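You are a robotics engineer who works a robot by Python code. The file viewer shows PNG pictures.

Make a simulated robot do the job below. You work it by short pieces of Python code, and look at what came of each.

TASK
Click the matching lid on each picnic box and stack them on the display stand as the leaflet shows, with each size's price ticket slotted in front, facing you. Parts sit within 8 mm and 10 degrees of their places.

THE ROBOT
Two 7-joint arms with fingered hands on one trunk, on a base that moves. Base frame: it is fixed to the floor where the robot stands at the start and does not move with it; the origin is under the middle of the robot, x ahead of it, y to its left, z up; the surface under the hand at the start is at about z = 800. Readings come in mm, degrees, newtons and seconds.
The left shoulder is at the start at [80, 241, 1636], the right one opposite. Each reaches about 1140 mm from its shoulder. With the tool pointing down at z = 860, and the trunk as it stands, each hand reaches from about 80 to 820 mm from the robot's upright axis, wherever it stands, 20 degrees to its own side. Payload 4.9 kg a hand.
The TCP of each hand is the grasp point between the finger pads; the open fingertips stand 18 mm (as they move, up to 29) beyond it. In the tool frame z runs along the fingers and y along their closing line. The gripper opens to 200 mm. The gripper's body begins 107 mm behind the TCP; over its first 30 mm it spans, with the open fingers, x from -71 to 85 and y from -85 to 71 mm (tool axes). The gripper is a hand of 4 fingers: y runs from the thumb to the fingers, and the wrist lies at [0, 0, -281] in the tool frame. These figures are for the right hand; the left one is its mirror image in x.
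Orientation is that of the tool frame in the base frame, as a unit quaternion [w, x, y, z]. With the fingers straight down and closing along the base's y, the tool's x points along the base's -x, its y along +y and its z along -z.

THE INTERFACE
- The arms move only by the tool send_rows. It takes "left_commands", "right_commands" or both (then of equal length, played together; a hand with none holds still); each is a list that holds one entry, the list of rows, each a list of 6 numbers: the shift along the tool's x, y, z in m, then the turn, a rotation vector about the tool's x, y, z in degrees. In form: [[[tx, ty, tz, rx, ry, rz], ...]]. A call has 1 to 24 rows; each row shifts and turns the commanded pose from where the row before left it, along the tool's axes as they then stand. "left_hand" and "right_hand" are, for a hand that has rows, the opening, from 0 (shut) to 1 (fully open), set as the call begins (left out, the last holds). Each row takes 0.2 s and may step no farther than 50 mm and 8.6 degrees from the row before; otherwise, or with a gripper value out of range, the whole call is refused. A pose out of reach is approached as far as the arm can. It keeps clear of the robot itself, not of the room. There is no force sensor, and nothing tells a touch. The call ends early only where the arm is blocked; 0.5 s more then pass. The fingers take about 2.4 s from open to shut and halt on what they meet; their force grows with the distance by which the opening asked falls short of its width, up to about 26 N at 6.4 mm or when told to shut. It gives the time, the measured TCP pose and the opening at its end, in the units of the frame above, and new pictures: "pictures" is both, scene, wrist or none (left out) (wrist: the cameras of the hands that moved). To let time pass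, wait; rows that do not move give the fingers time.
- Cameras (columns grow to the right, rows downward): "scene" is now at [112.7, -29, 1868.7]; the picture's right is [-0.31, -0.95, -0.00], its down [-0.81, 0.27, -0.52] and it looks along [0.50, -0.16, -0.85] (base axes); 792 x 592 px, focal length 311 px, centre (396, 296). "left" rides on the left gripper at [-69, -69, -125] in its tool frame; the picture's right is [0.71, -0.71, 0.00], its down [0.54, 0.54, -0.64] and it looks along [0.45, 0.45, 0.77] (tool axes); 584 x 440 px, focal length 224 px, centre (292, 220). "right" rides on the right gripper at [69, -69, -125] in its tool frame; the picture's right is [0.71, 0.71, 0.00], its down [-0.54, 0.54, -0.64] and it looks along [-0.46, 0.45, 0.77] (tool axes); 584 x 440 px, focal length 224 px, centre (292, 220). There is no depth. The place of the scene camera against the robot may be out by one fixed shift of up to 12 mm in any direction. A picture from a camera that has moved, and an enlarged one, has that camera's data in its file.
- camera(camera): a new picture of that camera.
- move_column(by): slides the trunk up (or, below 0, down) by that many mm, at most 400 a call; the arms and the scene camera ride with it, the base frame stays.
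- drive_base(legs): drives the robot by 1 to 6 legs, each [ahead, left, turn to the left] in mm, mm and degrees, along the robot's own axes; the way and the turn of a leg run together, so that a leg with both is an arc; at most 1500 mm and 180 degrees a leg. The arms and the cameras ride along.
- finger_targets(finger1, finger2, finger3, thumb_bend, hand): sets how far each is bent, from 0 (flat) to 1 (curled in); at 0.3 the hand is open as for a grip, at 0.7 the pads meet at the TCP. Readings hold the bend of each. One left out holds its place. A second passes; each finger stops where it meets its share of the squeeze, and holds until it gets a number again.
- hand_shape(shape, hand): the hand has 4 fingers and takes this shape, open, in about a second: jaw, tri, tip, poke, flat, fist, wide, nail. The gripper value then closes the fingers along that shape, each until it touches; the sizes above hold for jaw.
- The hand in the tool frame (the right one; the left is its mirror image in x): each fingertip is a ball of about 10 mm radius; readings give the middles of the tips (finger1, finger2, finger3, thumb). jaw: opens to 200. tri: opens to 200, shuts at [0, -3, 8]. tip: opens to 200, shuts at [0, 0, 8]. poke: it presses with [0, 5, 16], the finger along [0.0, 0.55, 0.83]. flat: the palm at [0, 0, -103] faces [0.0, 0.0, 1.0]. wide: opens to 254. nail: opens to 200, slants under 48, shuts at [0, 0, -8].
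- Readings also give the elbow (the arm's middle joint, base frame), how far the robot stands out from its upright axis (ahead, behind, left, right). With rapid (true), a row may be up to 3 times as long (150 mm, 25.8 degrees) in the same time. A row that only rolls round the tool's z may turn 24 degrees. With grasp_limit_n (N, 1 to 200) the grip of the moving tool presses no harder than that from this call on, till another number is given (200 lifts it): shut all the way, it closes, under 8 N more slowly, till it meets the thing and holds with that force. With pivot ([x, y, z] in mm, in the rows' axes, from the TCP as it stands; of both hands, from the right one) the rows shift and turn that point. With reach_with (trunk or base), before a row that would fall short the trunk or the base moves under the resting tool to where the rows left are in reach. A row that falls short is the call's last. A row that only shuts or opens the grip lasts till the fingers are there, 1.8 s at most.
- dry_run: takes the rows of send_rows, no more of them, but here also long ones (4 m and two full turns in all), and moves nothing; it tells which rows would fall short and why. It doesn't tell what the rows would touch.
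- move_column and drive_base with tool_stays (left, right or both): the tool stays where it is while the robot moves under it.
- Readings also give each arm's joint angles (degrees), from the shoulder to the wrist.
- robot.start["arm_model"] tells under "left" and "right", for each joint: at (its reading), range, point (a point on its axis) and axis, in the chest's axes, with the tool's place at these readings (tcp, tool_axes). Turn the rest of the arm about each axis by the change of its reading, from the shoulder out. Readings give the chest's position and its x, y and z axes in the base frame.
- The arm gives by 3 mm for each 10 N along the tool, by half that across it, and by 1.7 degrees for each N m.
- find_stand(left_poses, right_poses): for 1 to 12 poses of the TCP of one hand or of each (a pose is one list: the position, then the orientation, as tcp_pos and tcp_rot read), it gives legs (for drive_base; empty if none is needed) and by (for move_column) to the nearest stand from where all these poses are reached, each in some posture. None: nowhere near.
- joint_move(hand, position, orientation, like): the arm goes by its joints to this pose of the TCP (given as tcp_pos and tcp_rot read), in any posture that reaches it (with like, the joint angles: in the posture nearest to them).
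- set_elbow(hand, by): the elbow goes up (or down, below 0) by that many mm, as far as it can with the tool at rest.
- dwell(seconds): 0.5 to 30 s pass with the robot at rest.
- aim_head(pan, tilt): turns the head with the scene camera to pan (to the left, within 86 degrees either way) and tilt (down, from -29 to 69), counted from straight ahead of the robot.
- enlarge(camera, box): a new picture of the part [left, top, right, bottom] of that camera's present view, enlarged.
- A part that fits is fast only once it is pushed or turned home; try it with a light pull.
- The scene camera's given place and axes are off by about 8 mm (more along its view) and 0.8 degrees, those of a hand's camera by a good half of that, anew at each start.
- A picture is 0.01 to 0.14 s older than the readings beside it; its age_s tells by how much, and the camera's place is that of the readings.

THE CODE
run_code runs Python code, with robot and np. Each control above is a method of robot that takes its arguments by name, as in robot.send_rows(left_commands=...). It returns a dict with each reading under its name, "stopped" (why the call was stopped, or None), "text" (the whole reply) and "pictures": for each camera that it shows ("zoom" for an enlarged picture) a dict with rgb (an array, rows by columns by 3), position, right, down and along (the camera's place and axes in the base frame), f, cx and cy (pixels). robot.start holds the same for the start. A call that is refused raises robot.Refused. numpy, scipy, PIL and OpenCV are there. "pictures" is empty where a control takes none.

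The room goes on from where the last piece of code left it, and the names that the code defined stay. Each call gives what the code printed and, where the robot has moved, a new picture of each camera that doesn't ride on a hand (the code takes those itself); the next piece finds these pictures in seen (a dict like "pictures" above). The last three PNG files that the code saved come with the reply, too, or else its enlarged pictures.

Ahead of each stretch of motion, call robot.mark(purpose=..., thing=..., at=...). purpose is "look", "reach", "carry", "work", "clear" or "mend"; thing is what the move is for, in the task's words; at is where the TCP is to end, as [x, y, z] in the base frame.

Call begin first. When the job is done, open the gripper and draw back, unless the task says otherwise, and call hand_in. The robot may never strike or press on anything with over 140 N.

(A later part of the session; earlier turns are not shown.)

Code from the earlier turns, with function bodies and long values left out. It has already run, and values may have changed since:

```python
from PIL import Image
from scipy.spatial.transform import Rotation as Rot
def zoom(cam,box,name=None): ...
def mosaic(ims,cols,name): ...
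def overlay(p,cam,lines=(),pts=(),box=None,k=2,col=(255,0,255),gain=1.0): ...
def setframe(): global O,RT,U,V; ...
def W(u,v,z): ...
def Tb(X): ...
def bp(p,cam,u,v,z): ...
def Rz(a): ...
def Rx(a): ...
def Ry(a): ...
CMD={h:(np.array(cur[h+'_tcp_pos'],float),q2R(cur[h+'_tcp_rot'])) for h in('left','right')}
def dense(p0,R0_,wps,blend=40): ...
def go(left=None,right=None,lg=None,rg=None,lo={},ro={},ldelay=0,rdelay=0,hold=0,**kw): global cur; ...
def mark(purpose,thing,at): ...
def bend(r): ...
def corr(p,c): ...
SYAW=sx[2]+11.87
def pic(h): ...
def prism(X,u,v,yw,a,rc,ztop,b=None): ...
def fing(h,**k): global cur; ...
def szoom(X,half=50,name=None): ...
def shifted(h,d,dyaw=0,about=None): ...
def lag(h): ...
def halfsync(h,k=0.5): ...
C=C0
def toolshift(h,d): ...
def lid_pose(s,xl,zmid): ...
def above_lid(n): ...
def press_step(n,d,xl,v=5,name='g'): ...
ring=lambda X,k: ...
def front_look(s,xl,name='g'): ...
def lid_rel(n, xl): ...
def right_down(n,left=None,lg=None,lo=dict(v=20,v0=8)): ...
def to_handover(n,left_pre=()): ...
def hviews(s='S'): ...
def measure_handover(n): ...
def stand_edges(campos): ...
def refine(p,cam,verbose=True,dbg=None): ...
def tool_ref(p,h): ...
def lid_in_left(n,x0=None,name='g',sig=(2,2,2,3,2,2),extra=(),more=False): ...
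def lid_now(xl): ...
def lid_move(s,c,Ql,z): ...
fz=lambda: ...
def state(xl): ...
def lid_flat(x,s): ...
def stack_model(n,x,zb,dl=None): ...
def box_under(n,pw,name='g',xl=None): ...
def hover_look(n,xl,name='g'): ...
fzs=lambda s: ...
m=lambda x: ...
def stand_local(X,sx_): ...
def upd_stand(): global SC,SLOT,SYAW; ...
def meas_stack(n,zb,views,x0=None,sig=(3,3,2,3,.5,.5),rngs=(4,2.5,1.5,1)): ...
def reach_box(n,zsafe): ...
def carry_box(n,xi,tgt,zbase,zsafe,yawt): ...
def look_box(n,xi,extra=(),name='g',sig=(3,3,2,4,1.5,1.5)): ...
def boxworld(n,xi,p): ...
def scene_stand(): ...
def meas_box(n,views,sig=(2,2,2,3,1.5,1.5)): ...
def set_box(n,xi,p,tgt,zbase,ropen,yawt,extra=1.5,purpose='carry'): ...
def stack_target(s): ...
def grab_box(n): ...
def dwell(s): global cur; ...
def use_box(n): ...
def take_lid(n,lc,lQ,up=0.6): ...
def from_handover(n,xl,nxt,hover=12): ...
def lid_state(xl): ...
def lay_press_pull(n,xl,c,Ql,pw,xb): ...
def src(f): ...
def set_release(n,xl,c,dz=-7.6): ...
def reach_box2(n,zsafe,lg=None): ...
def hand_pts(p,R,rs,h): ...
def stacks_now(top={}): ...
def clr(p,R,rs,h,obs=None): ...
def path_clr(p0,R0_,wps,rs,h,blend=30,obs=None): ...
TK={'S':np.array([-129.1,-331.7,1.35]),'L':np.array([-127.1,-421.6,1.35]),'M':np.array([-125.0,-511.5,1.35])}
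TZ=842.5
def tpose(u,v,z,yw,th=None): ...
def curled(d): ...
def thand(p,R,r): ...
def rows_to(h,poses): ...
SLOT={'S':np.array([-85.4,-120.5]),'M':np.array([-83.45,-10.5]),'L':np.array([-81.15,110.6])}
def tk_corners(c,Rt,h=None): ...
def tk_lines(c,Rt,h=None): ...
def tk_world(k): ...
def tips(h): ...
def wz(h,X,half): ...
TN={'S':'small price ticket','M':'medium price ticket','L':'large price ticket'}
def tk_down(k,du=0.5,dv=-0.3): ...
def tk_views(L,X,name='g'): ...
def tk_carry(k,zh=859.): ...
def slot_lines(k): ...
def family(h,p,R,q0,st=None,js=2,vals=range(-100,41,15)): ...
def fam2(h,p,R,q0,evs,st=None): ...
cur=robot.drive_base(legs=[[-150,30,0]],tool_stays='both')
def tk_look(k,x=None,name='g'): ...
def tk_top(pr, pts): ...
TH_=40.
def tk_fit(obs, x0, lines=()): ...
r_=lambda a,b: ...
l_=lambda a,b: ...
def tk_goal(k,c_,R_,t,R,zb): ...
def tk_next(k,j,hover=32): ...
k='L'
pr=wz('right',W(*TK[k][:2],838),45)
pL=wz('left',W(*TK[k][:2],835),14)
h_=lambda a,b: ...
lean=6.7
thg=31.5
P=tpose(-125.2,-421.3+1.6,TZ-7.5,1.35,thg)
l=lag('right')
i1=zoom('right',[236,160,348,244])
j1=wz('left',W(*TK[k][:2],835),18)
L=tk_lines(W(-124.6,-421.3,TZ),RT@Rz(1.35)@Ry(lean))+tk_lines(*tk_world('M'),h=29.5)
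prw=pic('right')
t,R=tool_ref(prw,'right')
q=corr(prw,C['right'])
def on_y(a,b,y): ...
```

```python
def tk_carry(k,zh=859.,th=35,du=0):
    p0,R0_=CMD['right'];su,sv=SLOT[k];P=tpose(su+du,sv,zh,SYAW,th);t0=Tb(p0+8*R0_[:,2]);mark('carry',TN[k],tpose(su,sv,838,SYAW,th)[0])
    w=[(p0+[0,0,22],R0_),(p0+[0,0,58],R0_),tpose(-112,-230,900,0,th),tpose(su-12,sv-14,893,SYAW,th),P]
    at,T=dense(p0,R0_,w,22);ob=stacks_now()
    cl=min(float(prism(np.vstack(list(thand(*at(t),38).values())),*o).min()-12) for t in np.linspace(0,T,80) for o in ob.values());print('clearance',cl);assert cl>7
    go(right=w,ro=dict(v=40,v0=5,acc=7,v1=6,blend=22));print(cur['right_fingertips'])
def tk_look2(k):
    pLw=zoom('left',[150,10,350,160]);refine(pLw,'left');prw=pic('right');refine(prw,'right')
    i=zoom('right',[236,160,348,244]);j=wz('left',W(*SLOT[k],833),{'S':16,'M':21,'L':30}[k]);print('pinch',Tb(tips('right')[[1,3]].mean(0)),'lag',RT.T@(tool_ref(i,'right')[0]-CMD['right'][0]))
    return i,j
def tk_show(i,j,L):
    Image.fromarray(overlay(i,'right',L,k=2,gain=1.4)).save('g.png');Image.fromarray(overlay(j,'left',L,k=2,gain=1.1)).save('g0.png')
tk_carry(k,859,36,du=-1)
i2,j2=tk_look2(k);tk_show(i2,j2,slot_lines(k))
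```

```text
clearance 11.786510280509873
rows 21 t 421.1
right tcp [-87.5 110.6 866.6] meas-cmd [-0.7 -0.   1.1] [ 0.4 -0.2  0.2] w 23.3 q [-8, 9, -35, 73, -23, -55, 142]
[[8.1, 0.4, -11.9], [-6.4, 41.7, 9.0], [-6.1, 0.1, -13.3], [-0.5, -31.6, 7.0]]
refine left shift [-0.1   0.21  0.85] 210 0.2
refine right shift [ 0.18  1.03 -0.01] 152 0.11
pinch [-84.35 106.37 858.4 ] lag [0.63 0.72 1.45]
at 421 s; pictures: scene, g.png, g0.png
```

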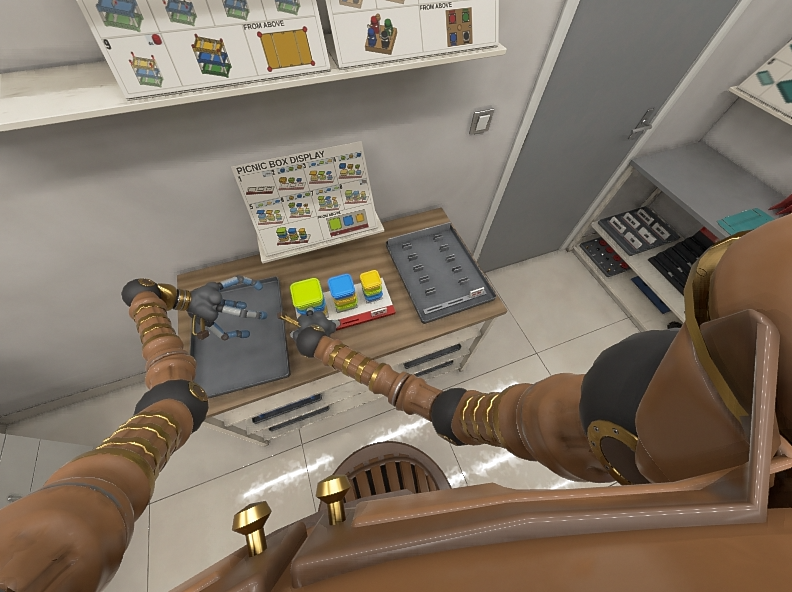

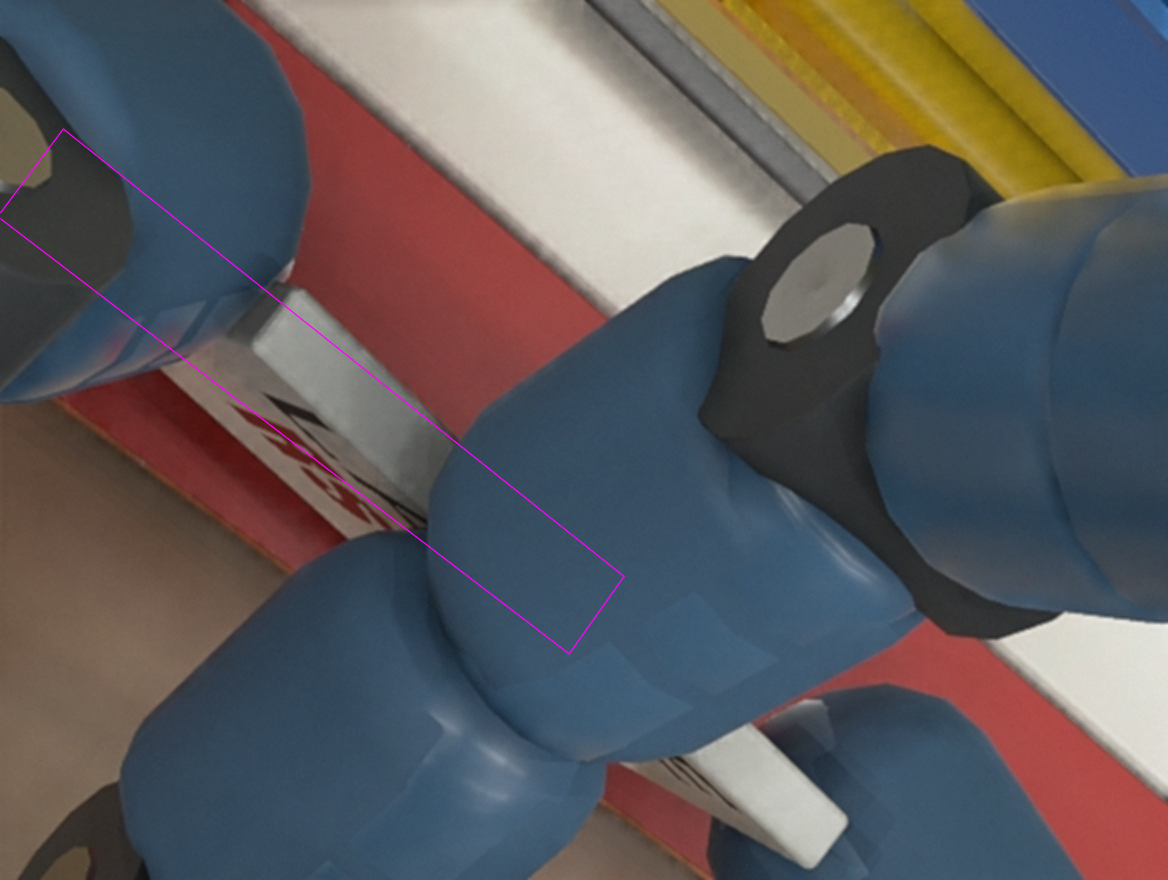

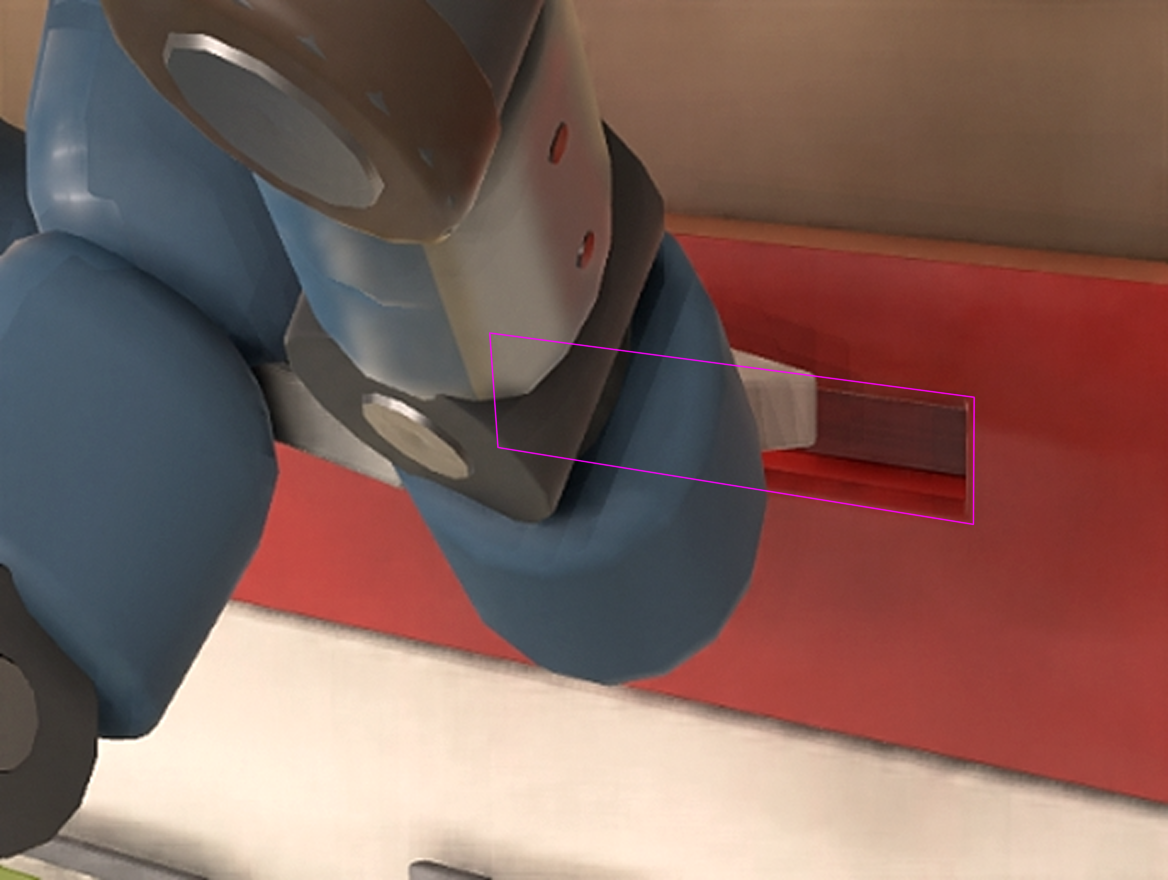

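```python
x,c_,R_=tk_fit([(i2,'right',2,*h_(297,286)),(i2,'right',3,*h_(252,348)),(i2,'right',1,*h_(851,821)),(i2,'right',0,*h_(811,871)),(j2,'left',7,*h_(816,374)),(j2,'left',6,*h_(816,445))],[-85,105,868,-6,0,0],[(i2,'right',4,7,*h_(161,370)),(i2,'right',4,7,*h_(346,537)),(j2,'left',4,7,*h_(732,348)),(j2,'left',2,6,*h_(763,452)),(j2,'left',1,2,*h_(277,444)),(j2,'left',1,2,*h_(400,487))])
tk_show(i2,j2,tk_lines(c_,R_)+slot_lines(k))
t,R=tool_ref(i2,'right');G=tk_goal(k,c_,R_,t,R,806.5);ob=stacks_now()
print(Tb(G[0]),np.degrees(Rot.from_matrix(G[1]@R.T).as_rotvec())@RT,{a:round(float(min(prism(X,*o).min() for o in ob.values())-12),1) for a,X in thand(*G,42).items()},{a:round(X[:,2].min()-10,1) for a,X in thand(*G,38).items()})
print([(R_.T@(p_-c_)).round(1) for p_ in tips('right')])
```

```text
top [-86.89 105.9  869.74  -5.22   5.41   1.13] bottom [-87.33 109.72 829.93] res 0.28
[-80.83 115.85 843.17] [-5.46 -0.83  4.12] {'f2': 19.1, 'th': 26.0, 'far': 7.8, 'near': 42.6, 'cam': 69.7, 'palm': 48.4} {'f2': np.float64(830.2), 'th': np.float64(823.4), 'far': np.float64(850.5), 'near': np.float64(835.5), 'cam': np.float64(967.8), 'palm': np.float64(973.6)}
[array([-0.5,  6.1, 11. ]), array([  3.7, -37.1, -10.6]), array([-12.6,   4.8,   3.6]), array([  1.7,  36.4, -12. ])]
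at 421 s; pictures: g.png, g0.png
```

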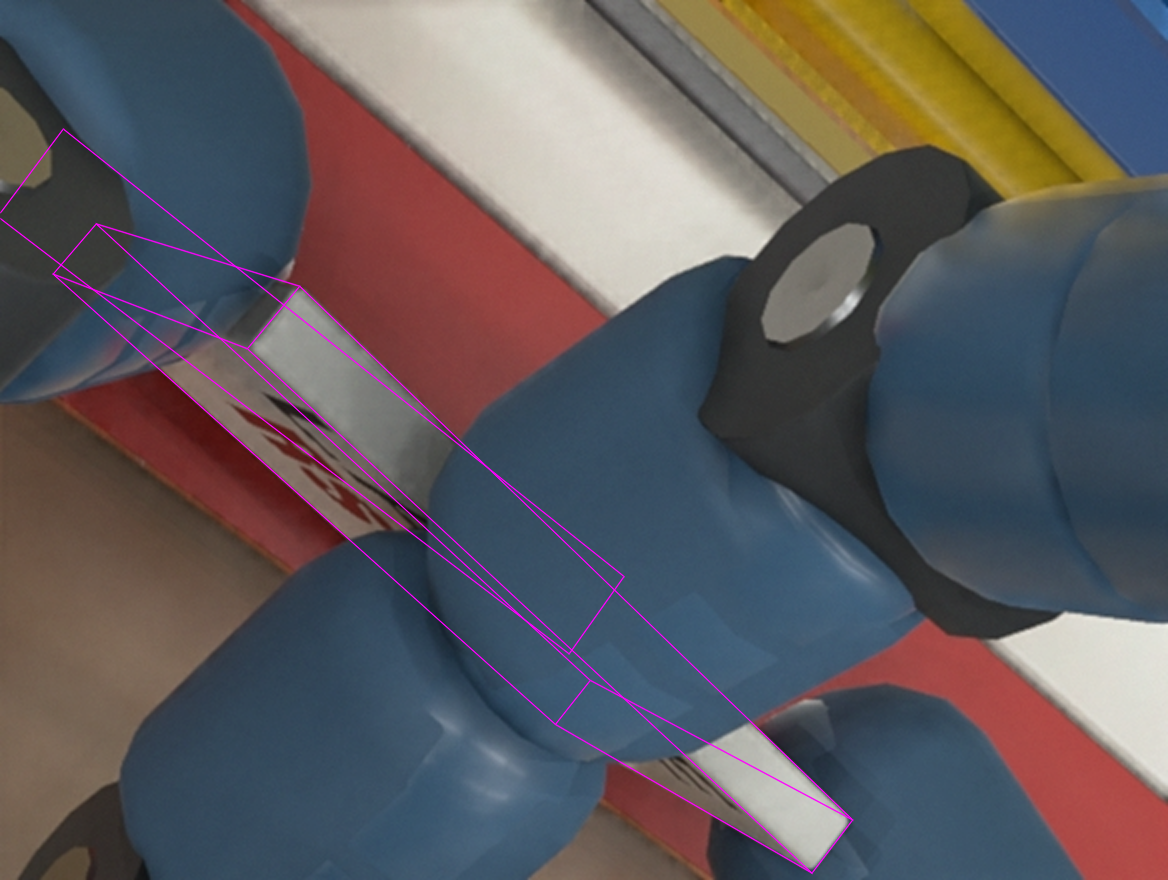

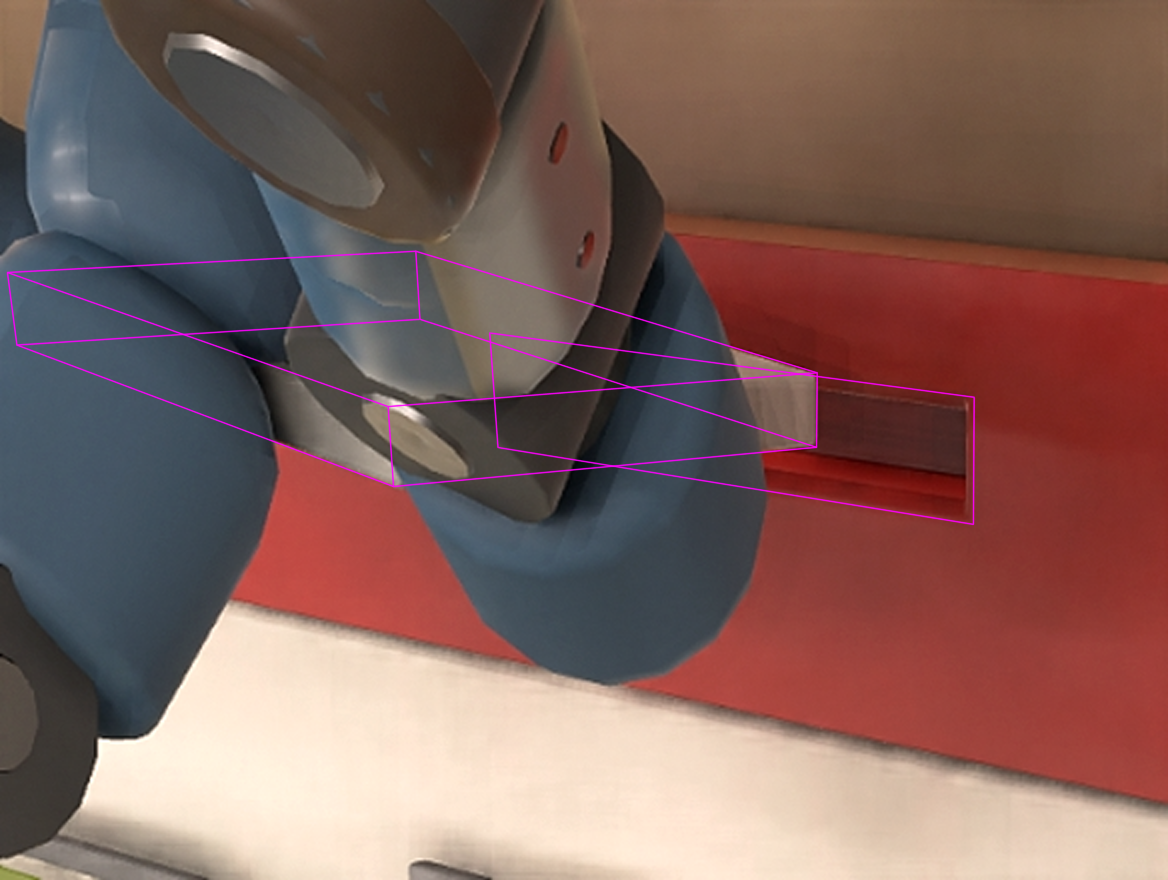

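```python
def tk_goal(k,c_,R_,t,R,zb,lean=0):
    dR=RT@Rz(SYAW)@Ry(lean)@R_.T;b=c_-TH_*R_[:,2];return W(*SLOT[k],zb)+dR@(t-b),dR@R
CMD['right']=(t,R);A=tk_goal(k,c_,R_,t,R,822.5,-1.5)
go(right=[A],ro=dict(v=12,v0=8,v1=5,acc=4));print(cur['right_fingertips'])
i3,j3=tk_look2(k);t2,R2=tool_ref(i3,'right')
c3=t2+R2@R.T@(c_-t);R3=R2@R.T@R_;print('bottom',Tb(c3-TH_*R3[:,2]),Rot.from_matrix(RT.T@R3).as_euler('zxy',degrees=True))
tk_show(i3,j3,tk_lines(c3,R3)+slot_lines(k))
pk=wz('left',W(-55,110,915),40);Image.fromarray(overlay(pk,'left',[],k=1.6,gain=1.1)).save('g1.png')
```

```text
rows 5 t 423.3
right tcp [-82.9 114.6 858. ] meas-cmd [-1.1 -1.3 -1.2] [-0.   0.1 -0.2] w 23.3 q [-10, 11, -37, 70, -27, -54, 142]
[[8.1, 0.4, -11.9], [-6.4, 41.7, 9.0], [-6.1, 0.1, -13.3], [-0.5, -31.6, 7.0]]
refine left shift [ 0.04 -0.37  0.28] 187 0.24
refine right shift [ 1.18 -0.03 -0.24] 207 0.25
pinch [-79.26 108.59 850.08] lag [-0.02 -1.61 -1.16]
bottom [-81.28 109.02 821.33] [-1.23  0.01 -1.35]
at 423 s; pictures: scene, g.png, g0.png, g1.png
```

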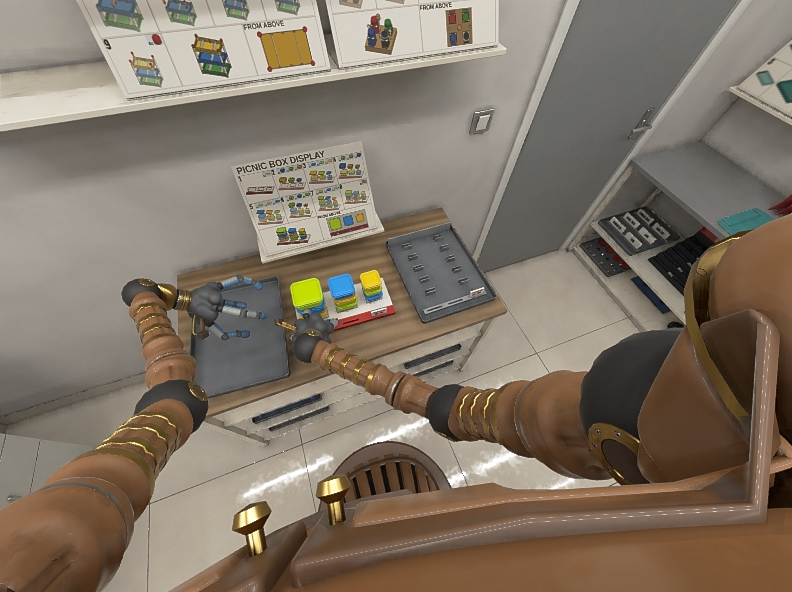

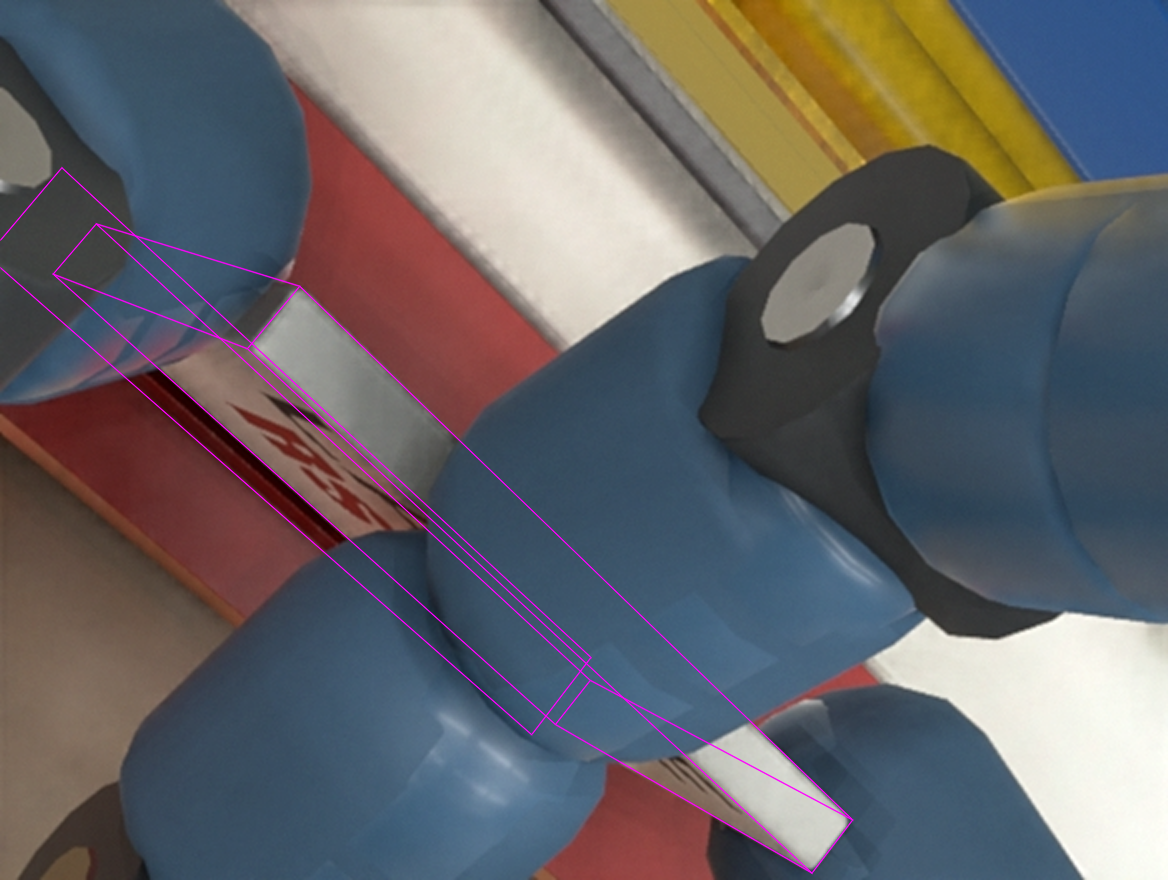

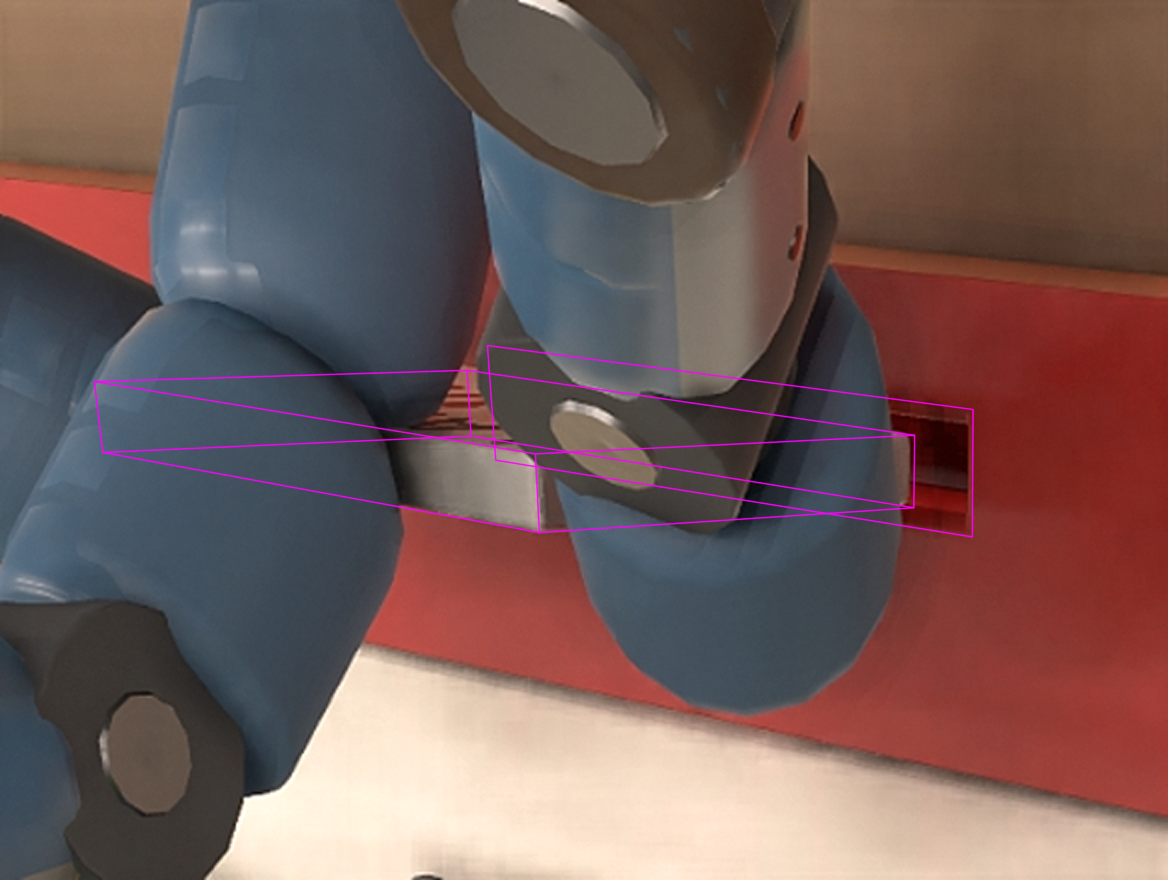

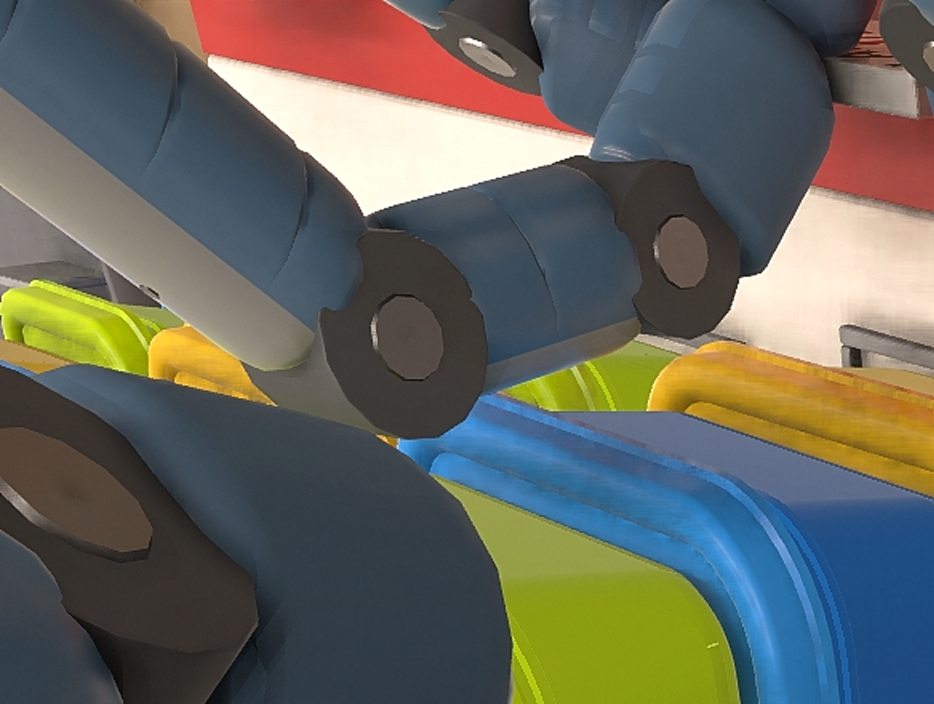

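```python
q=corr(pk,C['left'])
def on_v(q,a,b,v):
    d=RT.T@(q['along']+q['right']*(a-q['cx'])/q['f']+q['down']*(b-q['cy'])/q['f']);o=Tb(q['position']);return (o+d*(v-o[1])/d[1]).round(1)
kn=Tb(t2+R2@[63.5,-14,-51.7]);print(kn,on_v(q,407/1.6,337/1.6,kn[1]),on_v(q,412/1.6,438/1.6,kn[1]-3))
assert on_v(q,412/1.6,438/1.6,kn[1]-3)[0]<-47
CMD['right']=(t2,R2)
go(right=[shifted('right',[0.2,1.6,-1.5]),shifted('right',[0.2,1.6,-8.5])],ro=dict(v=3,v0=2.5,v1=2.5,acc=1,blend=1));print(cur['right_fingertips'])
i3,j3=tk_look2(k);t2,R2=tool_ref(i3,'right')
c3=t2+R2@R.T@(c_-t);R3=R2@R.T@R_;print('bottom',Tb(c3-TH_*R3[:,2]),Rot.from_matrix(RT.T@R3).as_euler('zxy',degrees=True))
tk_show(i3,j3,tk_lines(c3,R3)+slot_lines(k))
```

```text
[-65.14 136.33 936.34] [-63.1 136.3 935.3] [-52.2 133.3 936.1]
rows 4 t 424.4
right tcp [-82.9 114.8 850.4] meas-cmd [-1.3 -1.1  0.9] [-0.1 -0.1 -0.1] w 23.3 q [-8, 12, -40, 68, -27, -54, 144]
[[8.1, 0.4, -11.9], [-6.4, 41.7, 9.0], [-6.1, 0.1, -13.3], [-0.5, -31.6, 7.0]]
refine left shift [ 0.02 -0.47  0.25] 173 0.22
refine right shift [1.04 0.1  0.51] 201 0.2
pinch [-78.88 109.63 842.07] lag [ 0.17 -0.55  0.48]
bottom [-80.87 110.02 813.32] [-1.25 -0.06 -1.42]
at 424 s; pictures: scene, g.png, g0.png
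```

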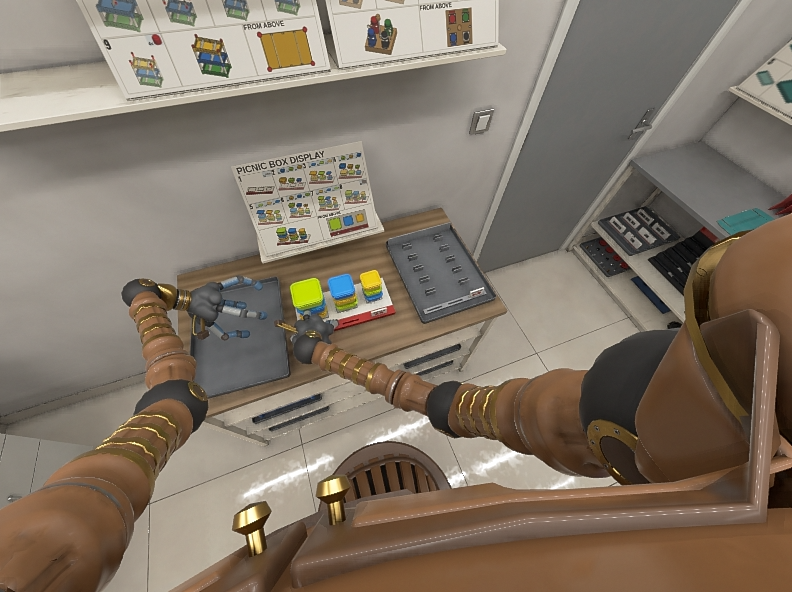

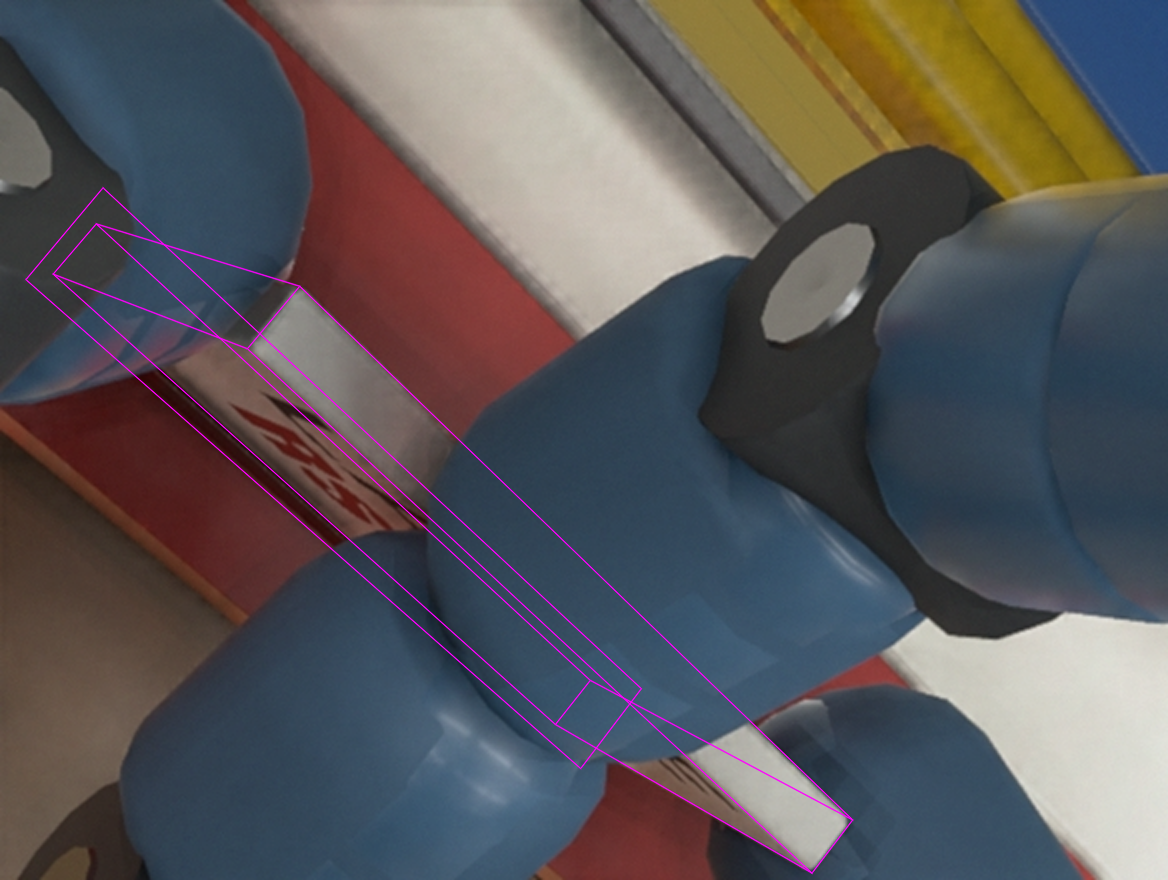

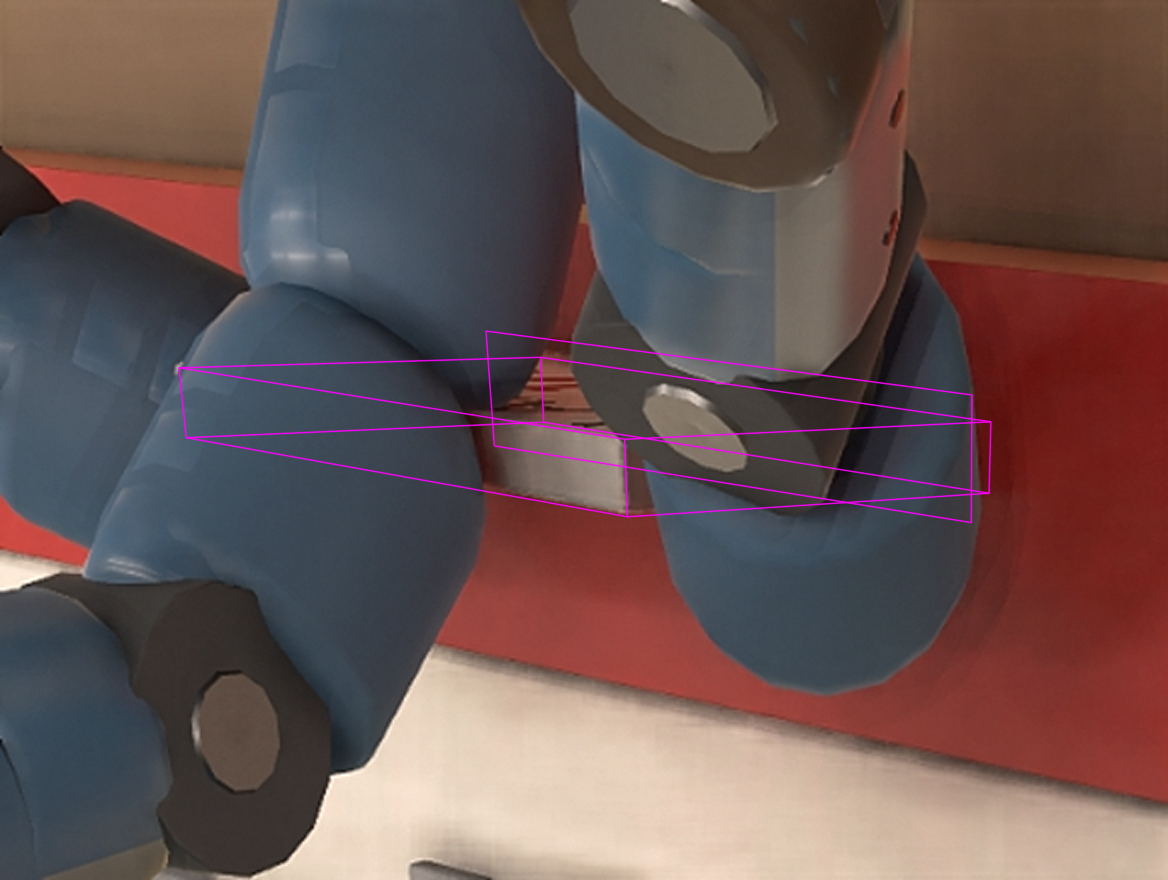

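```python
go(right=[shifted('right',[0,0.3,-5.8])],ro=dict(v=3,v0=3,v1=2,acc=1))
mark('clear',TN[k],CMD['right'][0]+[0,0,45])
fing('right',finger2=bend(49),thumb=bend(47))
i4,j4=tk_look2(k);mosaic([overlay(i4,'right',slot_lines(k),k=1.4,gain=1.4),overlay(j4,'left',slot_lines(k),k=1.4,gain=1.1)],2,'g1')
def tk_next(k,j,hover=32):
    p0,R0_=CMD['right'];P=tpose(TK[j][0]+.5,TK[j][1],TZ-7+hover,TK[j][2])
    w=[shifted('right',[-7,0,28]),tpose(SLOT[k][0]-24,SLOT[k][1]-25,895,0),tpose(TK[j][0]+4,TK[j][1]+20,893,TK[j][2]),P]
    at,T=dense(p0,R0_,w,22);ob=stacks_now()
    cl=min(float(prism(np.vstack(list(thand(*at(t),49).values())),*o).min()-12) for t in np.linspace(0,T,80) for o in ob.values());print('clearance',cl);assert cl>6
    mark('reach',TN[j],tpose(*TK[j][:2],TZ-7,TK[j][2])[0])
    go(right=w,ro=dict(v=45,v0=7,acc=9,v1=7,blend=22));print(cur['right_fingertips'])
tk_next('L','M');k='M'
pLw=zoom('left',[150,10,350,160]);refine(pLw,'left')
pL=wz('left',W(*SLOT['L'],828),26);pL2=wz('left',W(*TK[k][:2],835),14)
pr=wz('right',W(*TK[k][:2],838),45)
L=tk_lines(*tk_world('M'),h=29.5)
Image.fromarray(overlay(pr,'right',L,k=2,gain=1.8)).save('g.png')
mosaic([overlay(pL,'left',tk_lines(W(*SLOT['L'],847),RT@Rz(SYAW))+slot_lines('L'),k=1.6,gain=1.1),overlay(pL2,'left',L,k=1.6,gain=1.3)],2,'g0')
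print([Tb(x).round(1) for x in tips('right')])
```

```text
rows 3 t 425.2
right tcp [-83.3 116.1 845.5] meas-cmd [-1.7 -0.   1.8] [-0.1 -0.1 -0.1] w 23.3 q [-8, 12, -40, 67, -28, -53, 145]
right bend [0.76, 0.54, 0.77, 0.55] tips [[8.1, 0.4, -11.9], [-1.2, 49.7, 8.7], [-6.1, 0.1, -13.3], [-0.7, -47.7, 7.9]] w 36.7 None
refine left shift [ 0.03 -0.41  0.26] 168 0.24
refine right shift [ 1.09 -1.24  0.18] 186 0.17
pinch [-77.14 114.45 836.82] lag [-0.02 -0.3   0.09]
clearance 10.424917853767326
rows 20 t 431.2
right tcp [-131.9 -513.2  877.1] meas-cmd [-1.6 -1.6  3. ] [-0.2 -0.1 -0. ] w 36.7 q [30, 7, 12, 77, 26, -60, 36]
[[8.1, 0.4, -11.9], [-0.2, 49.1, 8.2], [-6.1, 0.1, -13.3], [-0.7, -47.7, 7.9]]
refine left shift [-0.24  0.01  1.3 ] 263 0.18
[array([-131.9, -512.9,  890.6]), array([-126. , -561.6,  869.6]), array([-144.4, -512.9,  883.6]), array([-128.9, -464.8,  869.1])]
at 431 s; pictures: scene, g1.png, g.png, g0.png
```

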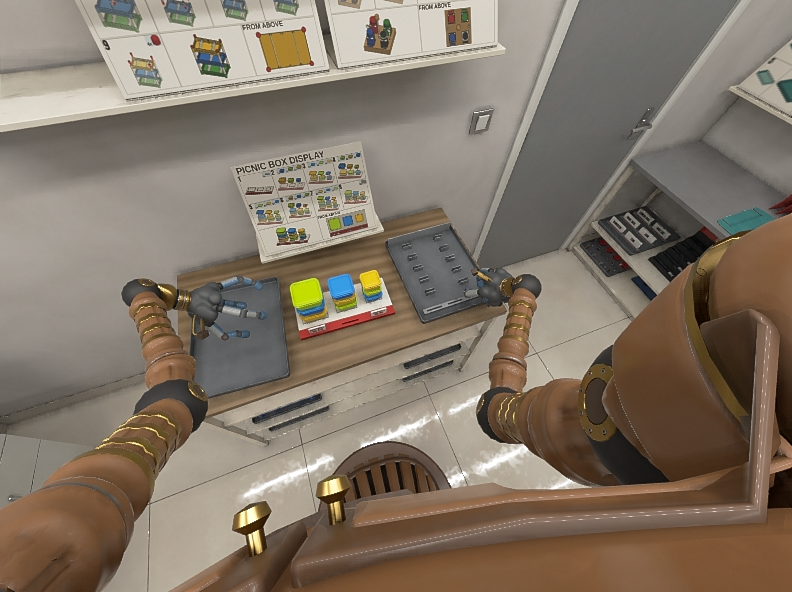

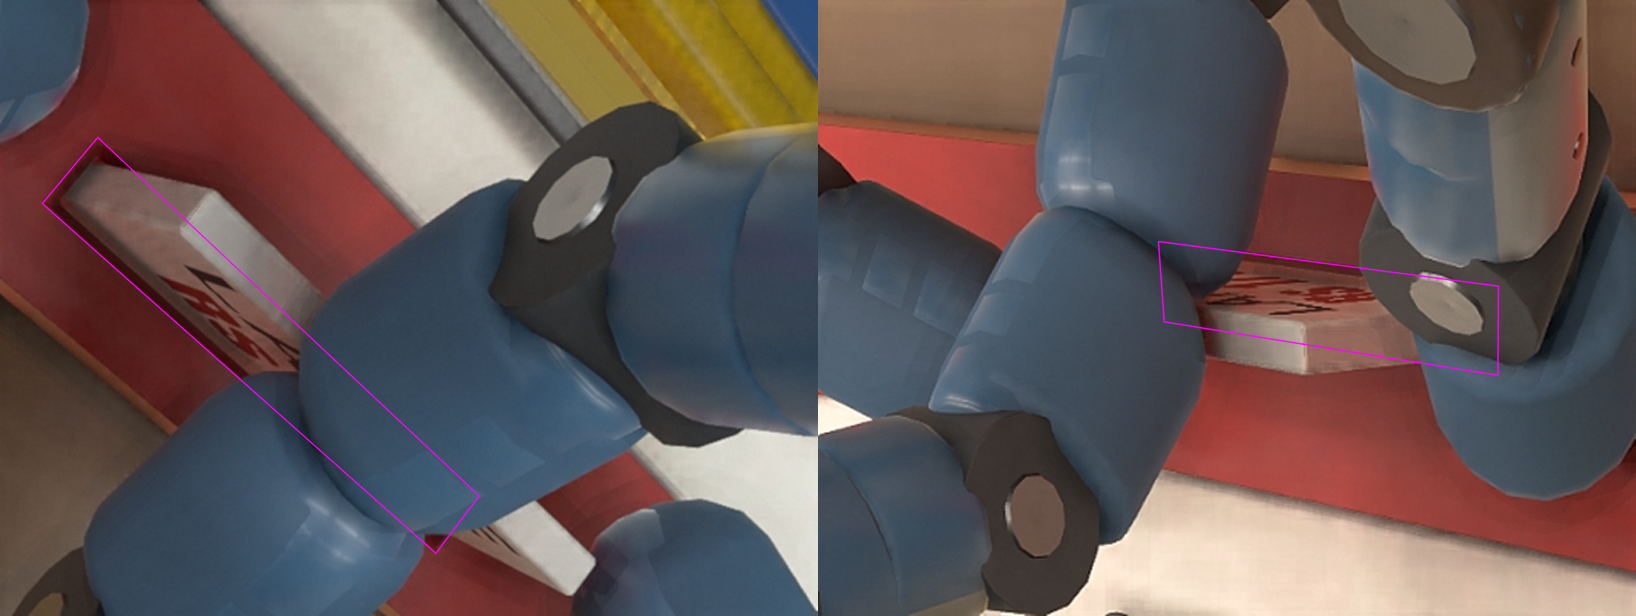

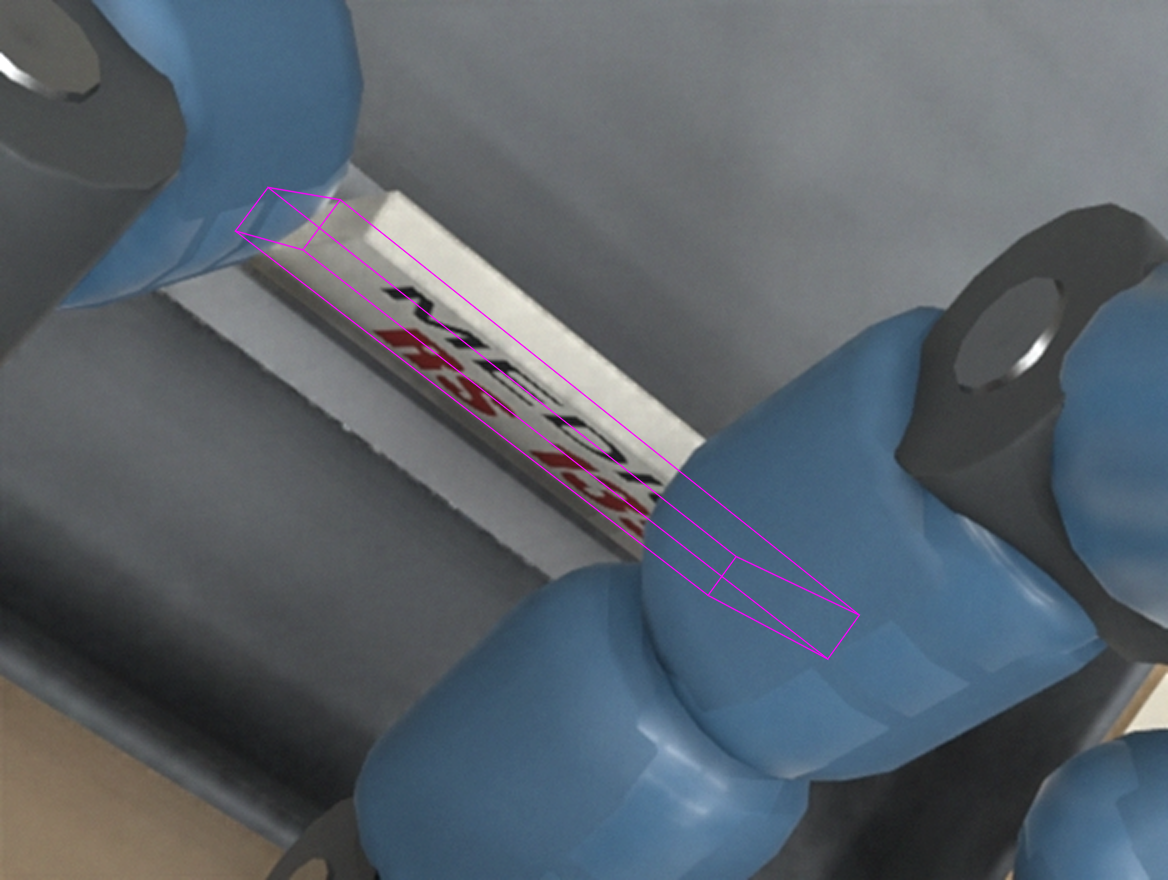

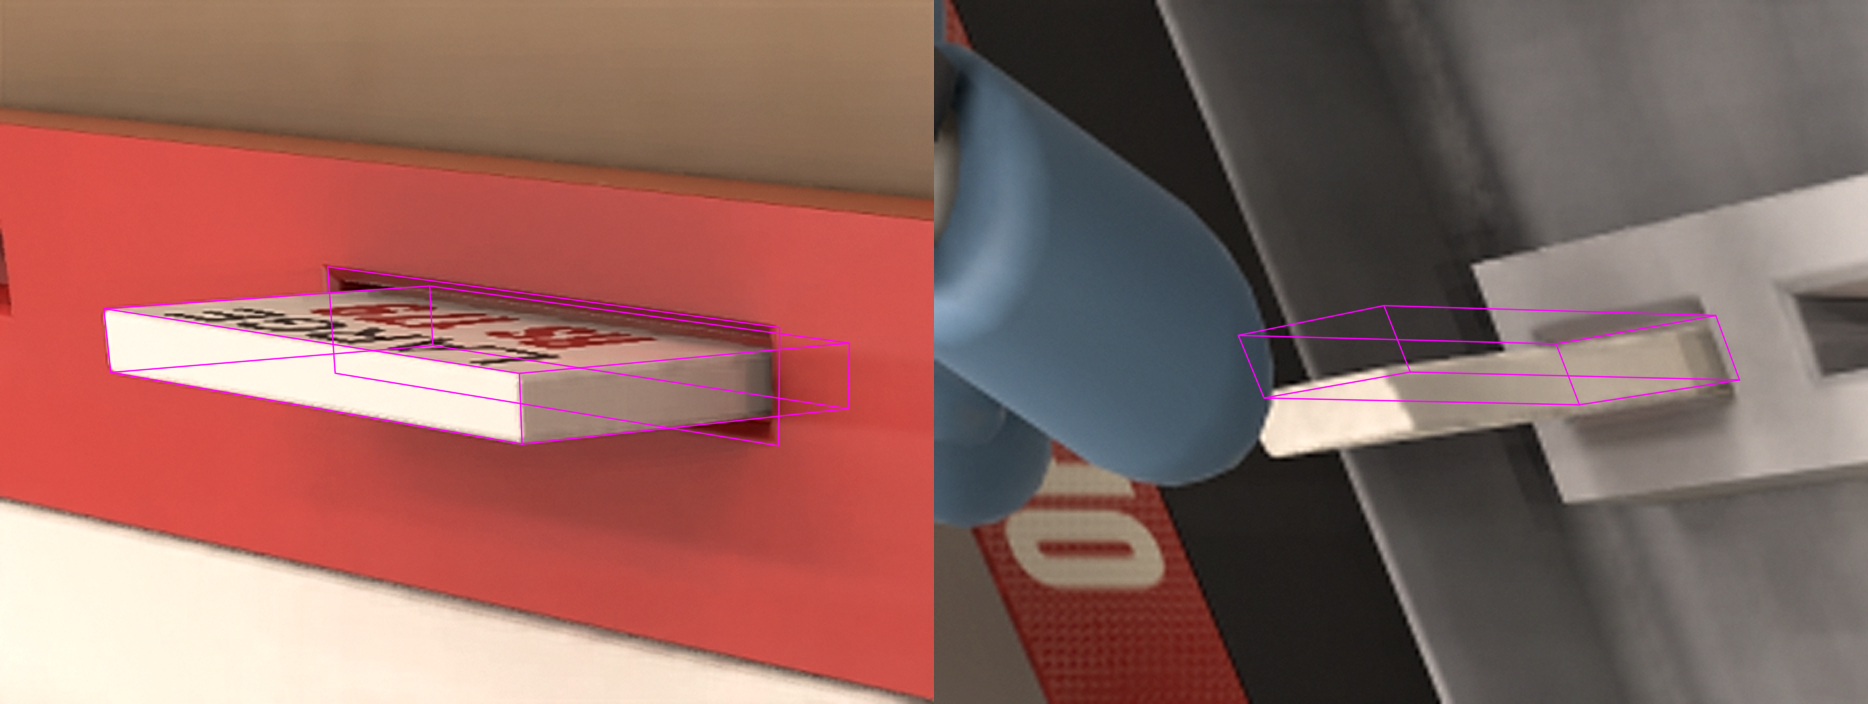

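```python
x,c_,R_=tk_fit([(pr,'right',2,*h_(397,189)),(pr,'right',3,*h_(364,238)),(pL2,'left',3,(1387-934)/1.6,371/1.6),(pL2,'left',2,(1416-934)/1.6,433/1.6),(pL2,'left',1,(1271-934)/1.6,459/1.6)],[-122,-513,842.3,1.35,0,8],[(pr,'right',1,2,*h_(704,440)),(pr,'right',0,3,*h_(666,482)),(pL2,'left',3,7,(1700-934)/1.6,319/1.6),(pL2,'left',2,6,(1725-934)/1.6,382/1.6)])
A=[bp(pr,'right',a/2,b/2,842.3) for a,b in((397,189),(364,238),(704,440),(666,482))];print(np.round(A,1))
L=tk_lines(c_,R_)
mosaic([overlay(pr,'right',L,k=1.6,gain=1.7),overlay(pL2,'left',L,k=1.6,gain=1.3)],2,'g')
```

```text
top [-121.94 -514.54  843.29    1.49   -0.21    7.69] bottom [-127.28 -514.82  803.65] res 0.92
[[-120.8 -484.5  842.3]
 [-125.5 -484.8  842.3]
 [-120.  -518.7  842.3]
 [-125.  -518.3  842.3]]
at 431 s; pictures: g.png
```

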